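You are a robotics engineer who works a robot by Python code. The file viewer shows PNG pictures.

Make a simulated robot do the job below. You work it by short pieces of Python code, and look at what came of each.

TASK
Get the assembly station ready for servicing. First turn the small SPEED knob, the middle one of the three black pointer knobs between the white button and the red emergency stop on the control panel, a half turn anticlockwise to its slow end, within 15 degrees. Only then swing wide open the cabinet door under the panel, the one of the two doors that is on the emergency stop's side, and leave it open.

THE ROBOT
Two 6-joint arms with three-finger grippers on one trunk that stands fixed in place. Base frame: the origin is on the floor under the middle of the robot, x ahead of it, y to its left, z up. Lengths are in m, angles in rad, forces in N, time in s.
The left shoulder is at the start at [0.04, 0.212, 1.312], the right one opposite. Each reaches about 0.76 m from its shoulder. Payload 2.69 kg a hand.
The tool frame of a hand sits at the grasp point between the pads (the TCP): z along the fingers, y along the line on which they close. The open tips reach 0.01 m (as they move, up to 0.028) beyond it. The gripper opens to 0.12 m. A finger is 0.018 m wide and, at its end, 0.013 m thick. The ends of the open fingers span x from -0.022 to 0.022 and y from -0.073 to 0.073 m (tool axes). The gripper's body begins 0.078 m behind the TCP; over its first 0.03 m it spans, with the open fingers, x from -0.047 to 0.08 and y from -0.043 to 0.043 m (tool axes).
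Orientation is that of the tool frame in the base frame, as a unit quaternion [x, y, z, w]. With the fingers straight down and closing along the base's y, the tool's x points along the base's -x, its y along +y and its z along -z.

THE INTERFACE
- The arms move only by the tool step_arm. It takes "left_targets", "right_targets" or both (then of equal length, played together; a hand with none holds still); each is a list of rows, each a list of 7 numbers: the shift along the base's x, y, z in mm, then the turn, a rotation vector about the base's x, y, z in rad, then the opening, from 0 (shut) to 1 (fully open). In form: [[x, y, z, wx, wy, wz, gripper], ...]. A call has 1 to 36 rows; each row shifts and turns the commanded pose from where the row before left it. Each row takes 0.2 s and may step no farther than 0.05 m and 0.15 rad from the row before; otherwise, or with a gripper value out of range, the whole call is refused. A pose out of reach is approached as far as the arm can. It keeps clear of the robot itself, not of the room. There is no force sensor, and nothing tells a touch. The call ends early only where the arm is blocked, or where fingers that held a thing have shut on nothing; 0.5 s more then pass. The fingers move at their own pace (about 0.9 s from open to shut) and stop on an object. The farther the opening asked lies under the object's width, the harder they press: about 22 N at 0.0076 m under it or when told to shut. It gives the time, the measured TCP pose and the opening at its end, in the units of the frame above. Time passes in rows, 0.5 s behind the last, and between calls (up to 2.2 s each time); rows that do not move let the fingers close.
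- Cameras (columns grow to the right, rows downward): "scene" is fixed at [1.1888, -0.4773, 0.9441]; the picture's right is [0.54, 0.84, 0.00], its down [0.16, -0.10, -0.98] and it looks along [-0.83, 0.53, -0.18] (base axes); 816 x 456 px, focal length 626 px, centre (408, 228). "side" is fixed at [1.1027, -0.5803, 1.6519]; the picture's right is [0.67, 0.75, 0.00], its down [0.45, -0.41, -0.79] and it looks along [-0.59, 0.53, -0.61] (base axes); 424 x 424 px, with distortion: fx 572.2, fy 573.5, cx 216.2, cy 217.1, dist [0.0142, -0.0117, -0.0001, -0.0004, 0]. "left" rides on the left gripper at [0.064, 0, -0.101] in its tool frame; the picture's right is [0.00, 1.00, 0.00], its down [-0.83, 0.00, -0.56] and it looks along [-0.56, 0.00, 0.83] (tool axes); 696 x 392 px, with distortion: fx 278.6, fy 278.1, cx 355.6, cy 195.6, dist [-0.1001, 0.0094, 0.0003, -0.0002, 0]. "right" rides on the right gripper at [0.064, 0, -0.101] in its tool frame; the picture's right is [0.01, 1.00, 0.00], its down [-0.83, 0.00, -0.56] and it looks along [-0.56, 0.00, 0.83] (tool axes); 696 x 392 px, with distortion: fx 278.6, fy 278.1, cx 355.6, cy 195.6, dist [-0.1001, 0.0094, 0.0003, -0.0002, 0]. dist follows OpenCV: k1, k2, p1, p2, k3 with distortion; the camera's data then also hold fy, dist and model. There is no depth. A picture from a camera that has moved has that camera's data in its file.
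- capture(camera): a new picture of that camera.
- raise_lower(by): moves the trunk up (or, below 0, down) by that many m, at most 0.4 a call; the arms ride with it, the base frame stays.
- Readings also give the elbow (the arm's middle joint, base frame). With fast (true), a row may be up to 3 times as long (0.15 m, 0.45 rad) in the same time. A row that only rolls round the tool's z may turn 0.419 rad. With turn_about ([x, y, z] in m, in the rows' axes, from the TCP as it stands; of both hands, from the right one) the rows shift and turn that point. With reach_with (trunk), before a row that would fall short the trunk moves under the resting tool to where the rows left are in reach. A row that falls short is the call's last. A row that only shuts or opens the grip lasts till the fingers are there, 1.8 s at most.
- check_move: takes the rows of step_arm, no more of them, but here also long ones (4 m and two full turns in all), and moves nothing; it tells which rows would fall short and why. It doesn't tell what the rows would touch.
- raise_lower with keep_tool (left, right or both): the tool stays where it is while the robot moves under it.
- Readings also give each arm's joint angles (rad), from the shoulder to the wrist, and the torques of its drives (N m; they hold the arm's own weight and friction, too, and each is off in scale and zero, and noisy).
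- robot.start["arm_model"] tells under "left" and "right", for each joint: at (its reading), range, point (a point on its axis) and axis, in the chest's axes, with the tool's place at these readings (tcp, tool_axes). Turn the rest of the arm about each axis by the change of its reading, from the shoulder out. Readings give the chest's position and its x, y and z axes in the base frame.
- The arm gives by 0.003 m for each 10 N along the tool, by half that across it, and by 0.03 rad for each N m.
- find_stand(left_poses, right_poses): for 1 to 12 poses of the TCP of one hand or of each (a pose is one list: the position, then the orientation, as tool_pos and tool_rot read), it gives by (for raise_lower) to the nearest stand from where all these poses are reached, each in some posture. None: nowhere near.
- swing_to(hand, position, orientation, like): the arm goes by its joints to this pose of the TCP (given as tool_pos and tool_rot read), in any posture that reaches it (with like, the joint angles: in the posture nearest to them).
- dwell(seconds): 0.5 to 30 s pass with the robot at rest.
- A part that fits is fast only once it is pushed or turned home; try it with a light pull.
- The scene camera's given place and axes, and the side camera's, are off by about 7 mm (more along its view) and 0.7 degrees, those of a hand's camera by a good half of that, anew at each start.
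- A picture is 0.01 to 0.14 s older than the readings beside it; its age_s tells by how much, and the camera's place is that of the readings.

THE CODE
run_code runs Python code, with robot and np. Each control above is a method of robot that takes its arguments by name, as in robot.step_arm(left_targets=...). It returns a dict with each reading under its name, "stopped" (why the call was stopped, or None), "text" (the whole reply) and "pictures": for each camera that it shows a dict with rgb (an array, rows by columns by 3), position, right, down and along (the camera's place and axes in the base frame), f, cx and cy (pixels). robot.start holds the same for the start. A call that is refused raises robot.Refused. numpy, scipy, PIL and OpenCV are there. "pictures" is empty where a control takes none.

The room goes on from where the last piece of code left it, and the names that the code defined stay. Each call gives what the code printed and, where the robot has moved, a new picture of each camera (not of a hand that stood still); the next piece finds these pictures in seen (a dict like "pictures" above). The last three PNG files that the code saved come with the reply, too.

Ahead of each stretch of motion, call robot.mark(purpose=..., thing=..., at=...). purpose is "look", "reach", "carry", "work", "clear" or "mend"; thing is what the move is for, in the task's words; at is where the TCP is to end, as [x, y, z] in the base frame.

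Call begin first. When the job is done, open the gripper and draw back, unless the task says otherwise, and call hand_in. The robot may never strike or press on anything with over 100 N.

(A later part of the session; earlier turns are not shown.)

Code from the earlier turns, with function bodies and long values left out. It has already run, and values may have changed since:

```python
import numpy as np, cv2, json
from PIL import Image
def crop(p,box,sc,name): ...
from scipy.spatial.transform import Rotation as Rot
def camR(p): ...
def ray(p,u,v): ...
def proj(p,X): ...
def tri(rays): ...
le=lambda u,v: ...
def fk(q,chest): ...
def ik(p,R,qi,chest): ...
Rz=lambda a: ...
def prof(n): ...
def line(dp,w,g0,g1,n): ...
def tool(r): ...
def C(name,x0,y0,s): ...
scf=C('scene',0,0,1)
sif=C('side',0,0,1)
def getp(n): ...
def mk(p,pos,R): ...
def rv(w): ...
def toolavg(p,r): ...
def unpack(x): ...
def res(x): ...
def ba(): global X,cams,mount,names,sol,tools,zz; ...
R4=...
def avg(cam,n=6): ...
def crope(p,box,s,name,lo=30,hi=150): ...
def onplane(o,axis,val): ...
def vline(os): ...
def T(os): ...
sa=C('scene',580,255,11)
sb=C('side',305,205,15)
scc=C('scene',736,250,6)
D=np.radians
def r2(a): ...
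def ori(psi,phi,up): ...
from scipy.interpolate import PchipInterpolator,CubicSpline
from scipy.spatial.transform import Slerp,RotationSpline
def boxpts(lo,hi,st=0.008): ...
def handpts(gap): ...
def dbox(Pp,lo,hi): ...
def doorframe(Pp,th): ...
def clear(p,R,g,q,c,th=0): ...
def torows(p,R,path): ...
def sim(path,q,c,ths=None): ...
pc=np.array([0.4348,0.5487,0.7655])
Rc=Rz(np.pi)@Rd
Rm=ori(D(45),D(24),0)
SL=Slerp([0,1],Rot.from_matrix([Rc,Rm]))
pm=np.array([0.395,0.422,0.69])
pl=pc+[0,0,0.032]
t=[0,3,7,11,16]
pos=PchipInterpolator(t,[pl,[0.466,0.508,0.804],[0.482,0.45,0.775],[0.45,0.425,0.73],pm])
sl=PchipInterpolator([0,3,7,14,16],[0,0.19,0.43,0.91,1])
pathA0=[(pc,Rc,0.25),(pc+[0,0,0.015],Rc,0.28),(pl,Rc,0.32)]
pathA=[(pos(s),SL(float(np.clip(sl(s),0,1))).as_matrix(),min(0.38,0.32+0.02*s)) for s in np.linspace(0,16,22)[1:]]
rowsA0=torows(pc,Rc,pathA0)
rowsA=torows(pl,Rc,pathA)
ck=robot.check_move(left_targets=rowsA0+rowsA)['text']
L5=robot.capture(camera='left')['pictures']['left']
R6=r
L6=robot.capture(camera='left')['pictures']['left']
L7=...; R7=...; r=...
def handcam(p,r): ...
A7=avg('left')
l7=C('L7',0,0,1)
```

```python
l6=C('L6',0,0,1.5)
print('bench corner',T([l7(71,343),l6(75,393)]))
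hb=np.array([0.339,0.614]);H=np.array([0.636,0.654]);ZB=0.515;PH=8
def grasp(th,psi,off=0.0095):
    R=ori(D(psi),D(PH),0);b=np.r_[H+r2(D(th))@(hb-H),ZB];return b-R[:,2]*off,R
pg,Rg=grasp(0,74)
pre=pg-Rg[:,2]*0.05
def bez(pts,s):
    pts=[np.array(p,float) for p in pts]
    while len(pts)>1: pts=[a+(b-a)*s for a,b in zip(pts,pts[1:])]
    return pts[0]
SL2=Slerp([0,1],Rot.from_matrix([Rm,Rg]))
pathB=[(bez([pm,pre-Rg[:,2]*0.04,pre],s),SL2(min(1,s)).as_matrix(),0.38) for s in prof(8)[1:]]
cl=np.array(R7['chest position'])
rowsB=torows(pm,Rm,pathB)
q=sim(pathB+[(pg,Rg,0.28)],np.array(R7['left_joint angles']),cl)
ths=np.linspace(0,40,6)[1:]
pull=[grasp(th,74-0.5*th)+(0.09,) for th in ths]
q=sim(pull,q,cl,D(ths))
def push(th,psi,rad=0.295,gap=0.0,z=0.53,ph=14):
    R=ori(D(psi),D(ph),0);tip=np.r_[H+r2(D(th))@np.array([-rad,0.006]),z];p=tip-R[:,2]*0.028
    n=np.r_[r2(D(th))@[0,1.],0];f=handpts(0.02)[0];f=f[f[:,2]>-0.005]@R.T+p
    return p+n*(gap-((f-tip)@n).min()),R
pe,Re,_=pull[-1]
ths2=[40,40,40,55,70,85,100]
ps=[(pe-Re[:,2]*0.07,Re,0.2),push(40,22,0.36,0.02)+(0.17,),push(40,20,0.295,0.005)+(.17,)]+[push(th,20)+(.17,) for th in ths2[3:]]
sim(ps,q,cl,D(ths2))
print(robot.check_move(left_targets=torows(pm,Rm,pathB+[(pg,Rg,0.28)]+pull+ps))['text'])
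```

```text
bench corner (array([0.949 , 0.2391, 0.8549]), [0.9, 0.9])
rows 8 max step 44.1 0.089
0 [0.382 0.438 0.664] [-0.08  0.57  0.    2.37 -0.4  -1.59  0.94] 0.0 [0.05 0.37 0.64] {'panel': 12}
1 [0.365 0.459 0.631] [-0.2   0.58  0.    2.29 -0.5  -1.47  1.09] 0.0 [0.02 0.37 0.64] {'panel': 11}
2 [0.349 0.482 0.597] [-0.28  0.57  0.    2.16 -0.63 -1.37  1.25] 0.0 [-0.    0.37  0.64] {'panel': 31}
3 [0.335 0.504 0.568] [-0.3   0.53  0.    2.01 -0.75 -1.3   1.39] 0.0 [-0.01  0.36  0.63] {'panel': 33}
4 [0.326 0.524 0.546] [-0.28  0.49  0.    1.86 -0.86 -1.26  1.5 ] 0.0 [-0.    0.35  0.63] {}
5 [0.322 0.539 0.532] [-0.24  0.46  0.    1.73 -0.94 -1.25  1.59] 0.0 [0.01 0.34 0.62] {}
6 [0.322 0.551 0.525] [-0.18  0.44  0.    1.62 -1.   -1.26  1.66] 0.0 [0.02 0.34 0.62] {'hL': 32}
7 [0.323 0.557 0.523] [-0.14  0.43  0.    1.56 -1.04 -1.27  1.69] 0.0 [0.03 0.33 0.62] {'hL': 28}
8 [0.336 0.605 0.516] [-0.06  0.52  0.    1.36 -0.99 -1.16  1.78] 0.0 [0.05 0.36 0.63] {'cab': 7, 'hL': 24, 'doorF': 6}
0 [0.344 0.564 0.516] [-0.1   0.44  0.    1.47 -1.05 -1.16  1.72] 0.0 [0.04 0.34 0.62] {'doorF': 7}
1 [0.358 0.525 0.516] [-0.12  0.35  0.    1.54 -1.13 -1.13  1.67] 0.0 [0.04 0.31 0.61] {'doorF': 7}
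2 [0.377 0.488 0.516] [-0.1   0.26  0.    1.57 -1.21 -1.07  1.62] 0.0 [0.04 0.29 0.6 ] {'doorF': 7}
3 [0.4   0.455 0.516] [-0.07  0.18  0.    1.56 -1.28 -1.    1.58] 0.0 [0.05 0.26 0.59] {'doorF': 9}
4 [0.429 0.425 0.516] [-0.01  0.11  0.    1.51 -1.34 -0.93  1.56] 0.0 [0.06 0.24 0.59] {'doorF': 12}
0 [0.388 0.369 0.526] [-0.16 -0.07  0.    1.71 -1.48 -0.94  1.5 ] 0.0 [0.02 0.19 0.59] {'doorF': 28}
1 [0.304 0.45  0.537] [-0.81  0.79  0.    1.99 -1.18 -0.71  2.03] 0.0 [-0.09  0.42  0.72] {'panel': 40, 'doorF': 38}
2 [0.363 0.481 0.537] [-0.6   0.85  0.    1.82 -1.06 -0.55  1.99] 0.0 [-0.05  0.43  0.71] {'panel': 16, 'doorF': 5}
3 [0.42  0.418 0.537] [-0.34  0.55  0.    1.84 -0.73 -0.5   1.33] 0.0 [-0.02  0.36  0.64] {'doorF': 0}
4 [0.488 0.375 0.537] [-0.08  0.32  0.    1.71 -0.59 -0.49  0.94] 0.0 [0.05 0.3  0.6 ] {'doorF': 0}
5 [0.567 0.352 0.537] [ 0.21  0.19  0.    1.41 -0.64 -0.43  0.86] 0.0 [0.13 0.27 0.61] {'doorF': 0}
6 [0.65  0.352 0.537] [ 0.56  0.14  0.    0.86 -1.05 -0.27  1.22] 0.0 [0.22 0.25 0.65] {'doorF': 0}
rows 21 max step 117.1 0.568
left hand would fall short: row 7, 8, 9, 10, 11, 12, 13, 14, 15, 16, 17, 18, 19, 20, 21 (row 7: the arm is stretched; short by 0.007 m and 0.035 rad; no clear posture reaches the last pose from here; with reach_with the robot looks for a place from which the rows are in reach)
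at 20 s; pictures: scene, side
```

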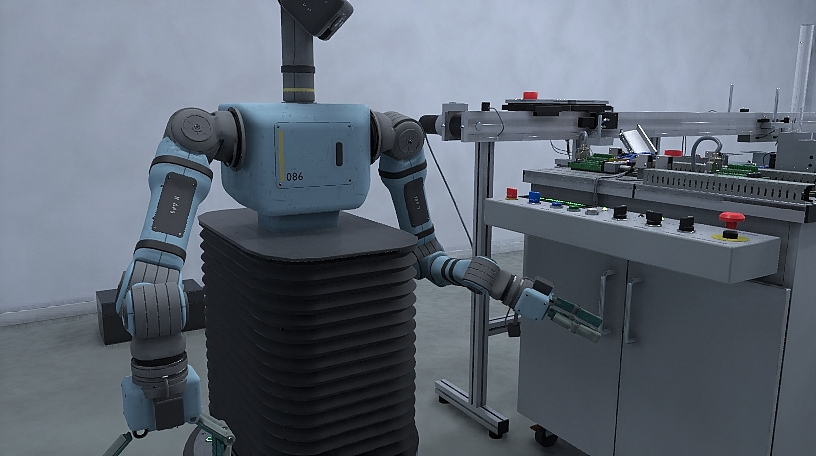

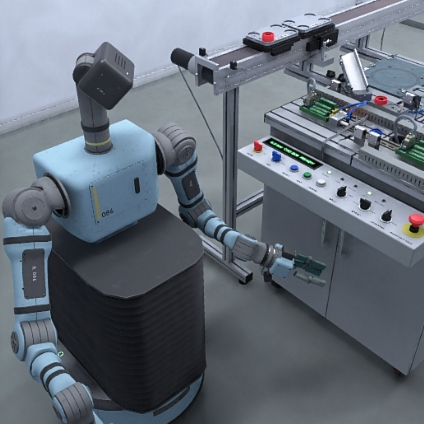

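```python
pm=np.array([0.395,0.422,0.5295])
pathB=[(bez([pm,pre-Rg[:,2]*0.04,pre],s),SL2(min(1,s)).as_matrix(),0.38) for s in prof(7)[1:]]
rowsB=torows(pm,Rm,pathB)
q=sim(pathB+[(pg,Rg,0.28)],np.array(R7['left_joint angles']),cl)
TE=44
ths=np.linspace(0,TE,6)[1:]
pull=[grasp(th,74-24*th/TE)+(0.09,) for th in ths]
q=sim(pull,q,cl,D(ths))
pe,Re,_=pull[-1]
ths2=[TE,TE,TE,TE,55,70,85,100]
u=np.r_[r2(D(TE))@[1.,0],0]
ps=[(pe,Re,0.2),(pe-u*0.07,ori(D(36),D(10),0),0.2),push(TE,28,0.36,0.01)+(0.17,),push(TE,24,0.305,0.005)+(.17,)]+[push(th,22,0.305)+(.17,) for th in ths2[4:]]
sim(ps,q,cl,D(ths2))
print(robot.check_move(left_targets=torows(pm,Rm,pathB+[(pg,Rg,0.28)]+pull+ps))['text'])
print('conveyor end',T([scf(466,110),sif(219,69)]),T([scf(492,142),sif(238,90)]))
```

```text
rows 7 max step 31.8 0.103
0 [0.379 0.441 0.529] [-0.23  0.34  0.    1.96 -0.7  -1.08  1.17] 0.0 [0.   0.31 0.61] {}
1 [0.36  0.466 0.529] [-0.27  0.39  0.    1.93 -0.76 -1.11  1.3 ] 0.0 [-0.01  0.32  0.62] {}
2 [0.343 0.492 0.528] [-0.29  0.43  0.    1.89 -0.82 -1.15  1.42] 0.0 [-0.01  0.34  0.62] {}
3 [0.33  0.516 0.527] [-0.28  0.45  0.    1.81 -0.89 -1.19  1.52] 0.0 [-0.01  0.34  0.62] {}
4 [0.323 0.535 0.526] [-0.24  0.45  0.    1.72 -0.95 -1.23  1.6 ] 0.0 [0.   0.34 0.62] {}
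5 [0.322 0.549 0.524] [-0.19  0.44  0.    1.63 -1.   -1.25  1.65] 0.0 [0.02 0.34 0.62] {'hL': 32}
6 [0.323 0.557 0.523] [-0.14  0.43  0.    1.56 -1.04 -1.27  1.69] 0.0 [0.03 0.33 0.62] {'hL': 28}
7 [0.336 0.605 0.516] [-0.06  0.52  0.    1.36 -0.99 -1.16  1.78] 0.0 [0.05 0.36 0.63] {'cab': 7, 'hL': 24, 'doorF': 6}
0 [0.345 0.56  0.516] [-0.11  0.44  0.    1.49 -1.06 -1.15  1.72] 0.0 [0.04 0.34 0.62] {'doorF': 7}
1 [0.361 0.518 0.516] [-0.13  0.34  0.    1.56 -1.14 -1.11  1.66] 0.0 [0.03 0.31 0.61] {'doorF': 7}
2 [0.383 0.478 0.516] [-0.11  0.25  0.    1.58 -1.22 -1.03  1.61] 0.0 [0.04 0.28 0.6 ] {'doorF': 8}
3 [0.411 0.442 0.516] [-0.07  0.16  0.    1.56 -1.29 -0.95  1.57] 0.0 [0.05 0.26 0.59] {'doorF': 10}
4 [0.444 0.412 0.516] [-0.    0.1   0.    1.5  -1.35 -0.86  1.54] 0.0 [0.07 0.24 0.59] {'doorF': 9}
0 [0.444 0.412 0.516] [-0.    0.1   0.    1.5  -1.35 -0.86  1.54] 0.0 [0.07 0.24 0.59] {'doorF': 3}
1 [0.394 0.363 0.516] [-0.3   0.09  0.    1.81 -1.27 -0.66  1.44] 0.0 [-0.02  0.24  0.6 ] {'doorF': 18}
2 [0.326 0.419 0.537] [-0.64  0.54  0.    2.05 -1.   -0.71  1.62] 0.0 [-0.09  0.36  0.67] {'doorF': 33}
3 [0.369 0.455 0.537] [-0.53  0.7   0.    1.9  -0.92 -0.61  1.7 ] 0.0 [-0.05  0.4   0.68] {'doorF': 5}
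4 [0.414 0.409 0.537] [-0.34  0.49  0.    1.88 -0.75 -0.55  1.3 ] 0.0 [-0.02  0.35  0.63] {'doorF': 0}
5 [0.485 0.365 0.537] [-0.08  0.26  0.    1.73 -0.65 -0.53  0.95] 0.0 [0.05 0.29 0.6 ] {'doorF': 0}
6 [0.566 0.342 0.537] [ 0.21  0.14  0.    1.41 -0.74 -0.47  0.91] 0.0 [0.13 0.25 0.6 ] {'doorF': 0}
7 [0.651 0.341 0.537] [ 0.57  0.1   0.    0.85 -1.15 -0.32  1.3 ] 0.0 [0.22 0.24 0.65] {'doorF': 0}
rows 21 max step 90.1 0.247
every row is in reach
conveyor end (array([-0.1497,  0.5387,  0.9395]), [2.7, 2.7]) (array([-0.1315,  0.6096,  0.8548]), [1.1, 1.1])
at 20 s; pictures: scene, side
```

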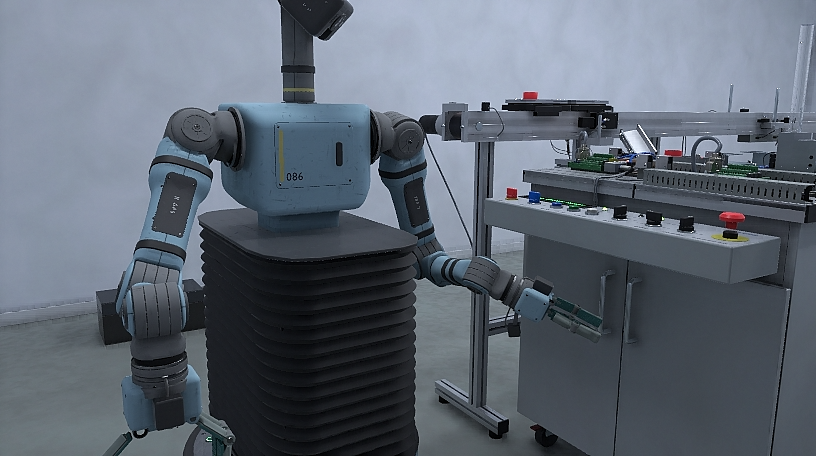

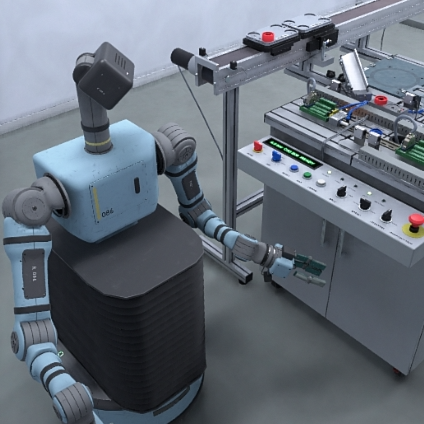

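```python
pathB=[(p,R,0.38-0.06*(i+1)/7) for i,(p,R,g_) in enumerate(pathB)]
rowsB=torows(pm,Rm,pathB)
DOOR="cabinet door on the emergency stop's side"
robot.mark(purpose='reach',thing=DOOR,at=[float(v) for v in pre])
r=robot.step_arm(left_targets=rowsB);print(r['text']);R8=r
L8=avg('left',4);cams['L8']=handcam(L8,R8)
def overlay(p,cam,segs,box,s,name,lo=0,hi=160):
    a=np.clip((np.asarray(p['rgb'],float)-lo)/(hi-lo),0,1)*255
    im=np.array(Image.fromarray(a.astype(np.uint8)).crop(box).resize((int((box[2]-box[0])*s),int((box[3]-box[1])*s)),Image.BICUBIC))
    for A,B in segs:
        uv=(proj(cam,np.linspace(A,B,25))-box[:2])*s
        for x,y in uv:
            if abs(x)<1e4 and abs(y)<1e4: cv2.circle(im,(int(x),int(y)),1,(255,40,40),-1)
    Image.fromarray(im).save(name)
segs=[(np.r_[hb,.445],np.r_[hb,.575]),([.3027,.649,.4],[.3027,.649,.633]),([.267,.614,.445],[.267,.614,.575])]
overlay(L8,cams['L8'],segs,(230,0,580,340),3.5,'a.png',0,120)
```

```text
rows 7 max step 31.8 0.103
clock: 21.7
left_tool_pos: [0.3218, 0.5581, 0.5226]
left_tool_rot: [-0.455, 0.601, 0.394, 0.525]
left_finger_gap: 0.039
left_joint angles: [-0.14, 0.429, 0.0, 1.546, -1.047, -1.264, 1.703]
left_joint torques: [4.06, 5.95, -0.64, 4.87, -1.3, -0.31, -0.07]
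left_elbow: [0.0279, 0.3352, 0.6164]
right_tool_pos: [0.4293, -0.3534, 0.4837]
right_tool_rot: [0.0, 1.0, -0.001, 0.0]
right_finger_gap: 0.1199
right_joint angles: [0.499, 0.389, 0.0, 1.347, 0.354, -1.862, -0.089]
right_joint torques: [12.99, 4.15, 0.7, 4.66, 0.04, 0.02, 0.18]
right_elbow: [0.1947, -0.3209, 0.6582]
left joints allow a turn about the tool's z of: [4.712, -1.222]
trunk travel left (down, up): [-0.011, 0.487]
chest position: [0.001, -0.0001, 0.8833]
chest axes: [[1.0, 0.0, -0.0002], [0.0, 1.0, 0.0], [0.0002, 0.0, 1.0]]
at 22 s; pictures: scene, left, side, a.png
```

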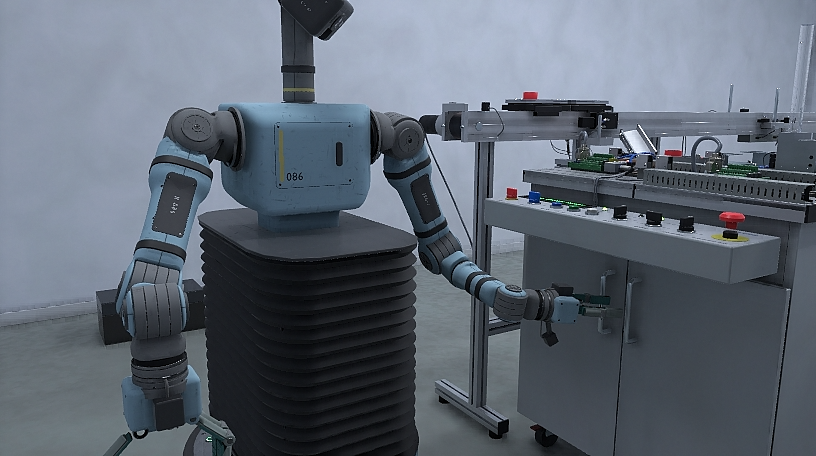

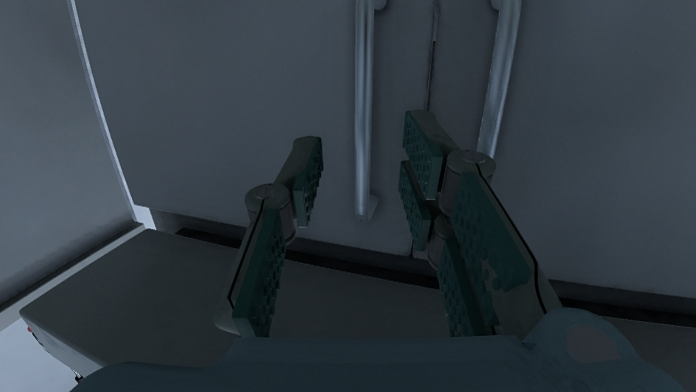

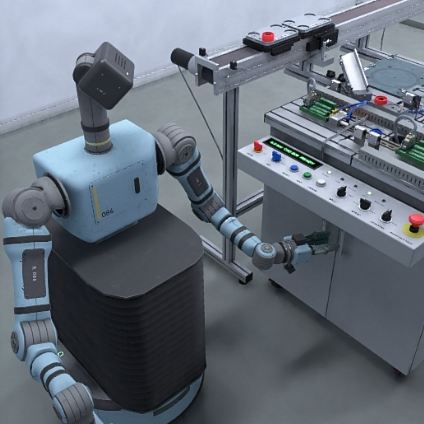

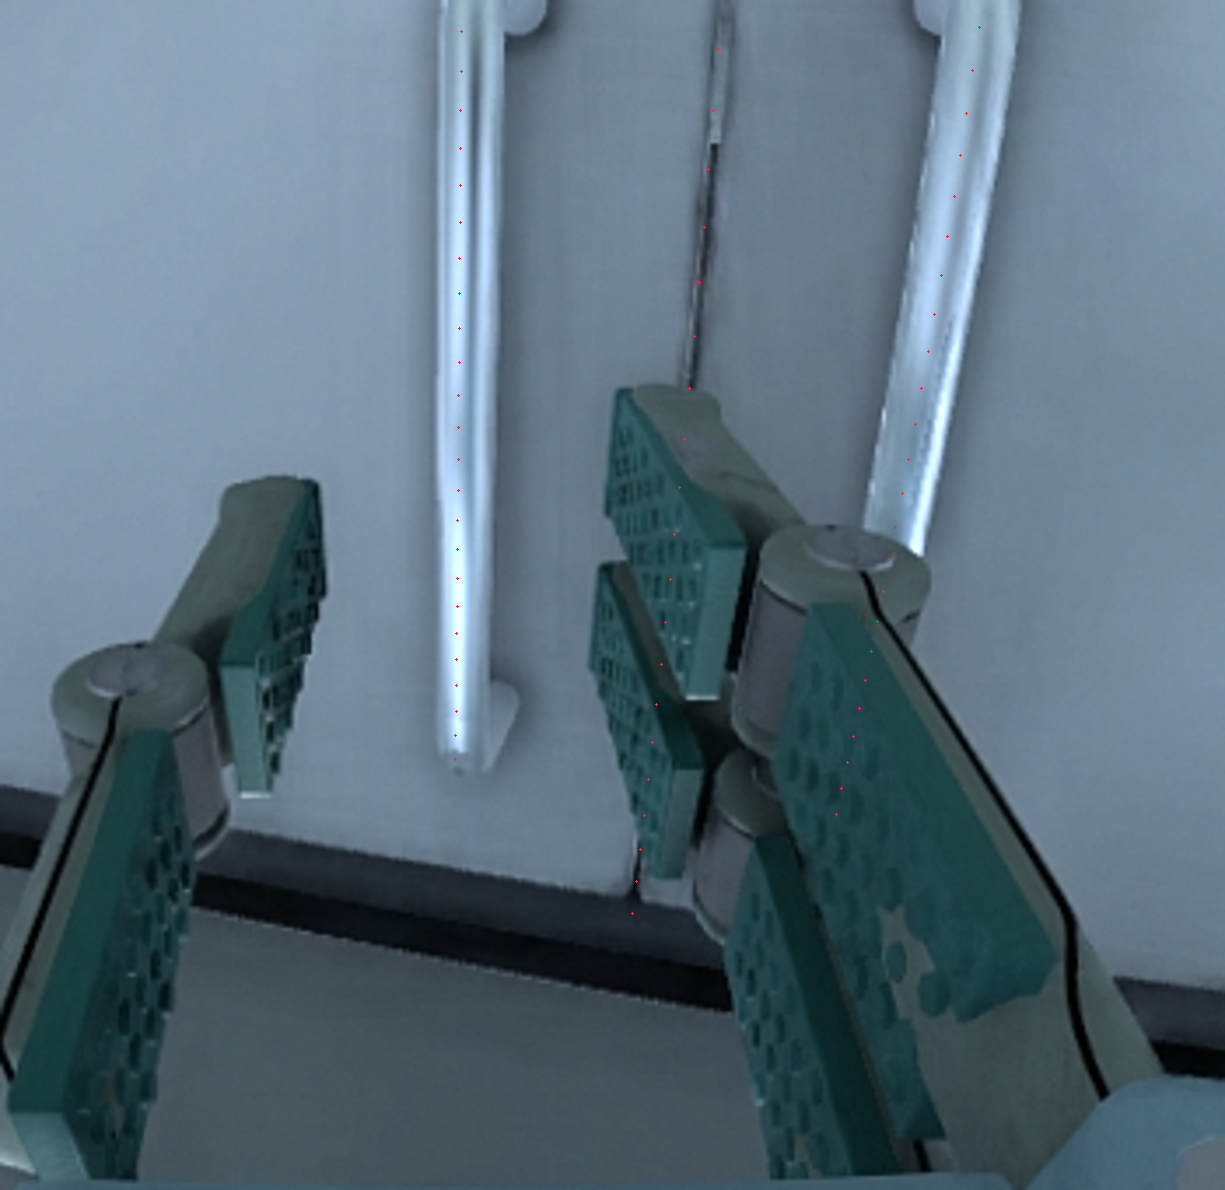

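```python
l8=C('L8',230,0,3.5)
print('bar',vline([l7(582,90),l7(571.3,200),l8(471,100),l8(464,600)]),vline([l7(582,90),l7(571.3,200),l8(471,100),l8(464,600),sa(547,330),sa(512,900),sb(555,430),sb(520,700)]))
pathC=[(pre+(pg-pre)*s,Rg,g_) for s,g_ in ((0.35,0.30),(0.68,0.27),(0.9,0.24),(1,0.22))]+[(pg,Rg,0.0)]
robot.mark(purpose='reach',thing=DOOR,at=[float(v) for v in pg])
r=robot.step_arm(left_targets=torows(pre,Rg,pathC));print(r['text']);R9=r
L9=avg('left',3);crope(L9,(250,0,520,330),4,'a.png',0,120)
crope(avg('scene',3),(560,255,660,360),9,'b.png',10,150)
```

```text
bar [0.3394 0.6209] [0.3382 0.6148]
rows 5 max step 17.5 0.0
clock: 23.3
left_tool_pos: [0.3352, 0.606, 0.5156]
left_tool_rot: [-0.456, 0.602, 0.395, 0.523]
left_finger_gap: 0.0098
left_joint angles: [-0.059, 0.517, 0.0, 1.353, -0.991, -1.164, 1.782]
left_joint torques: [5.98, 8.14, -0.37, 5.03, -1.33, 0.39, 0.01]
left_elbow: [0.0545, 0.3577, 0.6288]
right_tool_pos: [0.4293, -0.3531, 0.4839]
right_tool_rot: [-0.001, 1.0, -0.001, 0.0]
right_finger_gap: 0.1199
right_joint angles: [0.501, 0.389, 0.0, 1.346, 0.354, -1.862, -0.089]
right_joint torques: [12.66, 4.27, 0.79, 4.83, 0.04, 0.05, 0.16]
right_elbow: [0.193, -0.3243, 0.6594]
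left joints allow a turn about the tool's z of: [4.712, -1.222]
trunk travel left (down, up): [-0.011, 0.487]
chest position: [0.0006, -0.0001, 0.8833]
chest axes: [[1.0, 0.0005, 0.0002], [-0.0005, 1.0, -0.0001], [-0.0002, 0.0001, 1.0]]
at 23 s; pictures: scene, left, side, a.png, b.png
```

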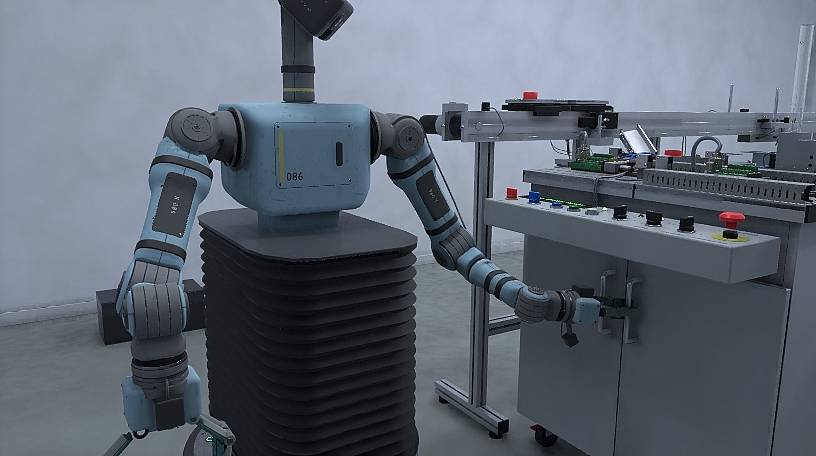

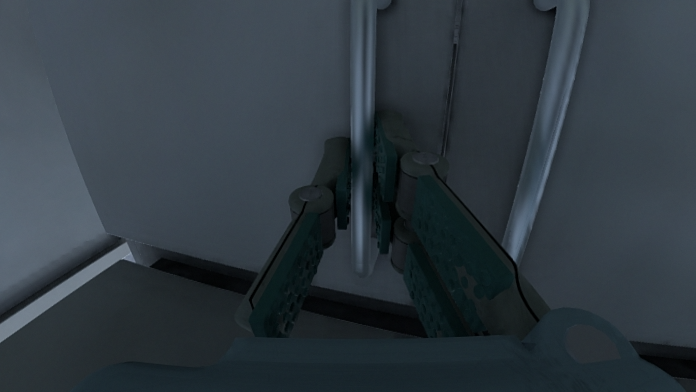

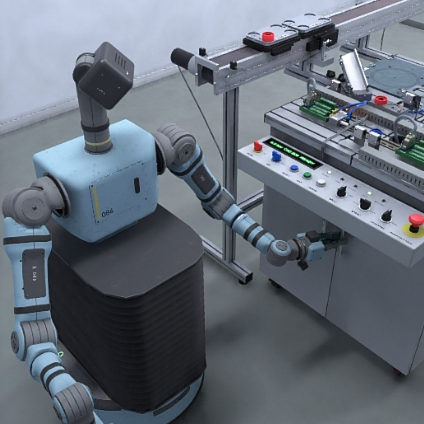

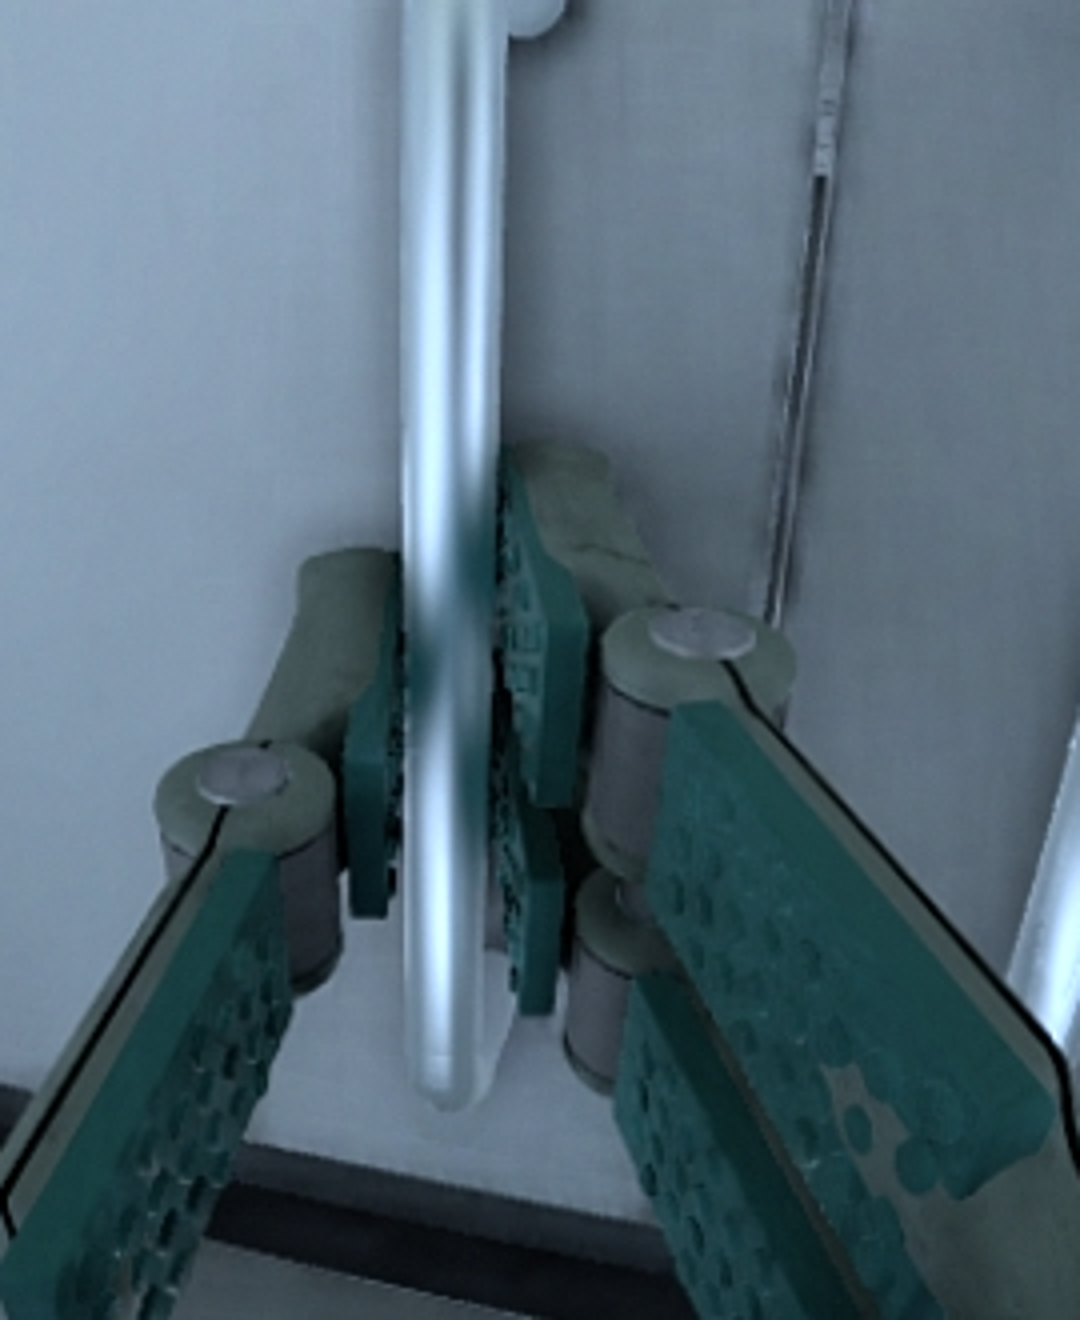

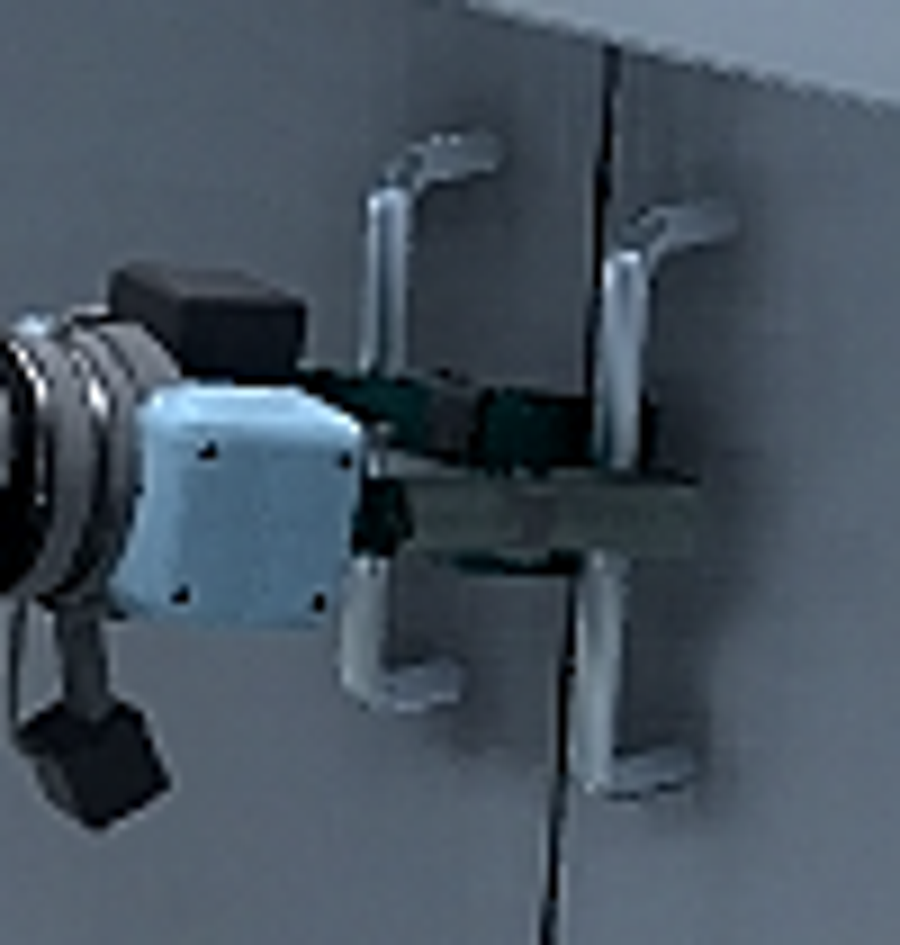

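```python
def pullpose(th): return grasp(th,74-24*th/TE)
ths=[0.7,2,4,6.5,9.5,12.5,15.5,18]
pathD=[pullpose(th)+(0.0,) for th in ths]
robot.mark(purpose='work',thing=DOOR,at=[float(v) for v in pullpose(TE)[0]])
r=robot.step_arm(left_targets=torows(pg,Rg,pathD));print(r['text']);R10=r
cur=pathD[-1][:2]
def dev(r,cur):
    t,R=tool(r);print('dev mm',(t-cur[0])*1000,'rot',Rot.from_matrix(R@cur[1].T).as_rotvec())
dev(R9,(pg,Rg));dev(r,cur)
def dsegs(th):
    f=lambda x,y,z:np.r_[H+r2(D(th))@(np.array([x,y])-H),z]
    return [(f(.338,.615,.445),f(.338,.615,.575)),(f(.304,.649,.11),f(.304,.649,.633)),(f(.304,.649,.633),f(.638,.649,.633)),(f(.304,.649,.11),f(.638,.649,.11)),(f(.638,.649,.11),f(.638,.649,.633))]
overlay(avg('scene',3),cams['scene'],dsegs(18),(500,230,816,456),4,'a.png')
```

```text
rows 8 max step 15.5 0.029
clock: 25.3
left_tool_pos: [0.3594, 0.514, 0.5161]
left_tool_rot: [-0.405, 0.637, 0.35, 0.555]
left_finger_gap: 0.0098
left_joint angles: [-0.124, 0.33, 0.0, 1.553, -1.154, -1.11, 1.663]
left_joint torques: [6.96, 7.06, -0.6, 6.06, -1.41, 1.5, -0.07]
left_elbow: [0.0323, 0.31, 0.6047]
right_tool_pos: [0.4289, -0.3536, 0.4838]
right_tool_rot: [0.0, 1.0, -0.001, 0.0]
right_finger_gap: 0.1199
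right_joint angles: [0.501, 0.389, 0.0, 1.346, 0.354, -1.862, -0.089]
right_joint torques: [12.62, 4.7, 0.78, 4.78, 0.12, 0.08, 0.18]
right_elbow: [0.193, -0.3243, 0.6594]
left joints allow a turn about the tool's z of: [4.538, -1.222]
trunk travel left (down, up): [-0.011, 0.487]
chest position: [-0.0015, -0.0005, 0.8829]
chest axes: [[1.0, 0.0, 0.0008], [0.0, 1.0, 0.0006], [-0.0008, -0.0006, 1.0]]
dev mm [-1.2069  1.0431 -0.7221] rot [-0.002  -0.0009  0.0038]
dev mm [-2.3998 -1.7112 -0.2221] rot [-0.0016 -0.0033  0.0093]
at 25 s; pictures: scene, left, side, a.png
```

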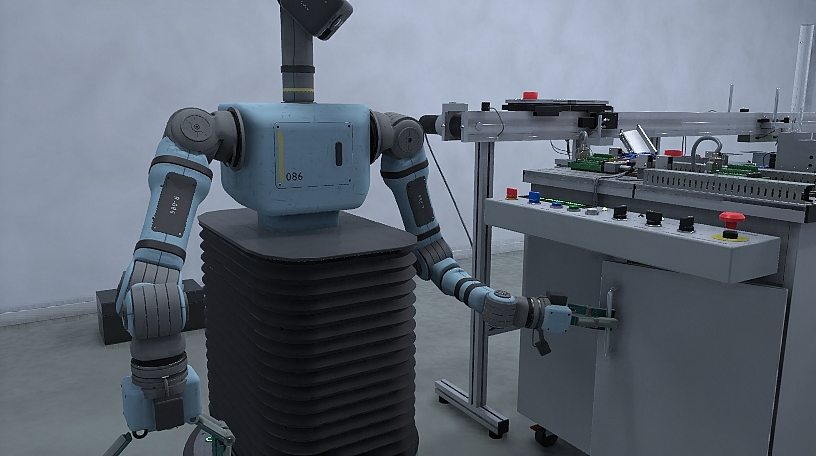

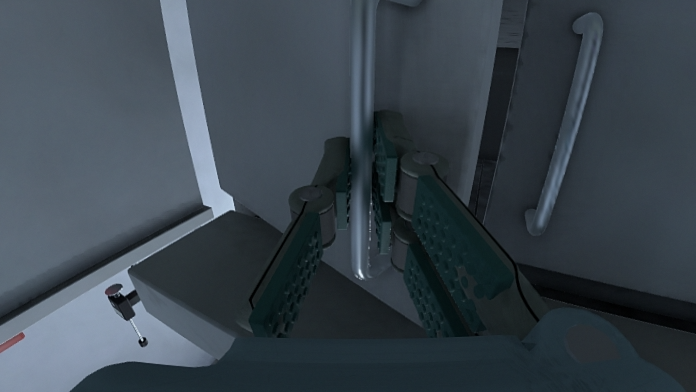

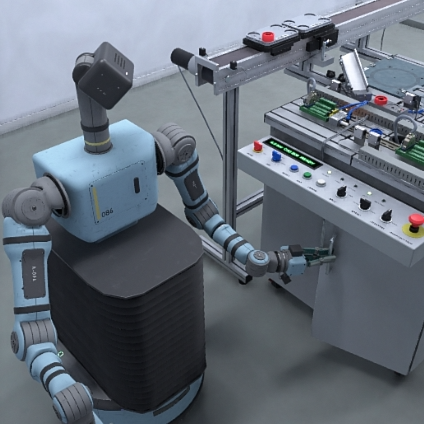

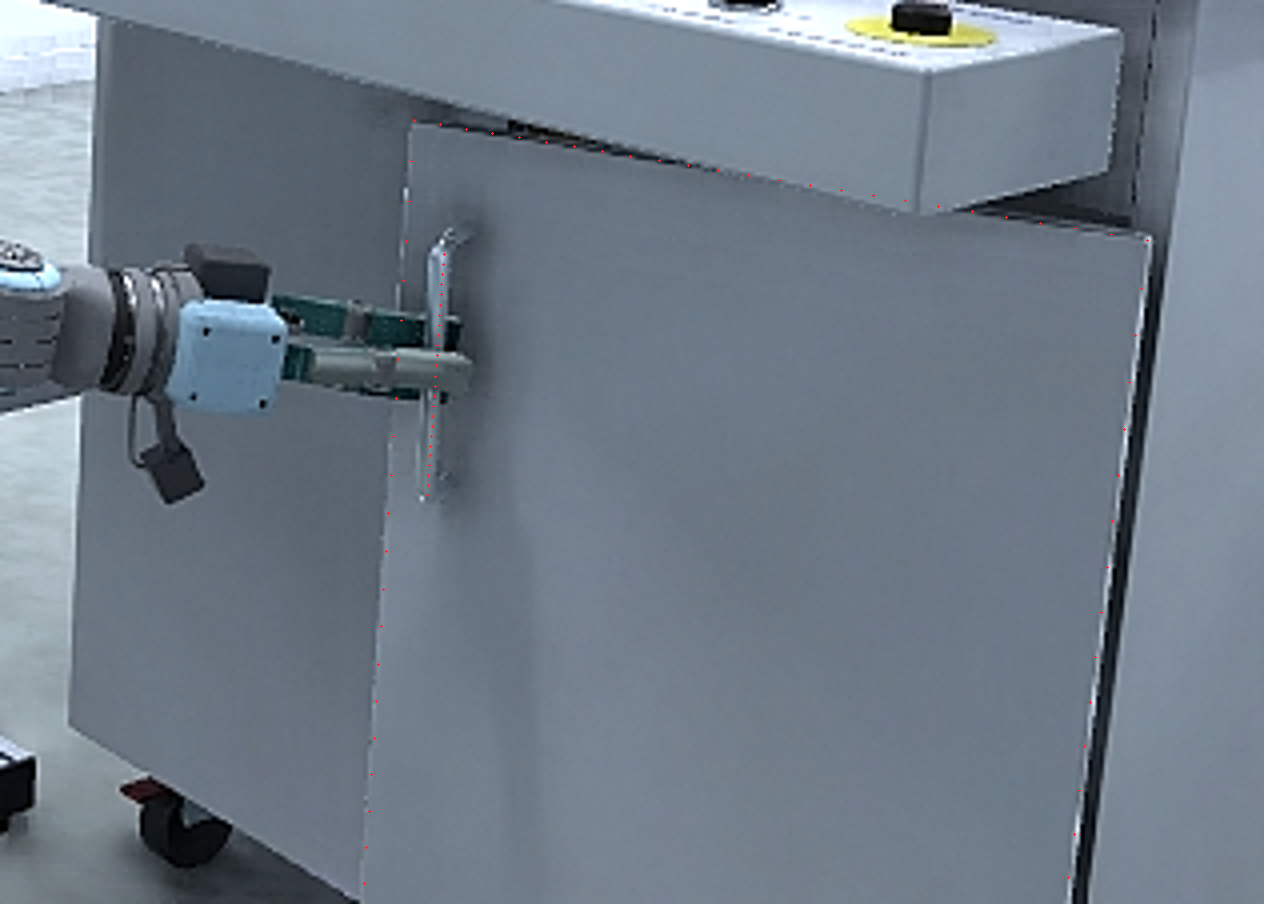

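```python
H=np.array([0.638,0.649])
ths=18+(TE-18)*prof(8)[1:]
pathE=[pullpose(th)+(0.0,) for th in ths]
rows=torows(*cur,pathE)
ck=robot.check_move(left_targets=rows)['text'];print(ck)
if ck.startswith('every'):
    robot.mark(purpose='work',thing=DOOR,at=[float(v) for v in pathE[-1][0]])
    r=robot.step_arm(left_targets=rows);print(r['text']);R11=r
    cur=pathE[-1][:2];dev(r,cur)
    overlay(avg('scene',3),cams['scene'],dsegs(TE),(500,230,816,456),4,'a.png')
    overlay(avg('side',3),cams['side'],dsegs(TE),(224,200,424,400),5,'b.png')
    L11=avg('left',3);cams['L11']=handcam(L11,R11)
    overlay(L11,cams['L11'],dsegs(TE)[:3],(200,0,600,340),3,'c.png')
```

```text
rows 8 max step 20.7 0.038
every row is in reach
clock: 27.4
left_tool_pos: [0.4414, 0.4087, 0.5164]
left_tool_rot: [-0.321, 0.682, 0.278, 0.596]
left_finger_gap: 0.0098
left_joint angles: [-0.007, 0.087, 0.0, 1.499, -1.372, -0.867, 1.562]
left_joint torques: [5.8, 1.68, -0.31, 6.14, -1.13, 0.15, -0.28]
left_elbow: [0.0661, 0.2385, 0.5942]
right_tool_pos: [0.4294, -0.3533, 0.4835]
right_tool_rot: [0.0, 1.0, -0.002, 0.0]
right_finger_gap: 0.1199
right_joint angles: [0.499, 0.389, 0.0, 1.346, 0.354, -1.862, -0.089]
right_joint torques: [12.91, 4.63, 0.78, 4.71, 0.07, 0.0, 0.16]
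right_elbow: [0.1955, -0.3231, 0.6589]
left joints allow a turn about the tool's z of: [4.538, -1.396]
trunk travel left (down, up): [-0.011, 0.487]
chest position: [0.0004, 0.0001, 0.8842]
chest axes: [[1.0, 0.0, -0.0004], [0.0, 1.0, -0.0002], [0.0004, 0.0002, 1.0]]
dev mm [ 0.2166 -0.2137  0.0779] rot [ 0.0006 -0.005   0.0042]
at 27 s; pictures: scene, left, side, a.png, b.png, c.png
```

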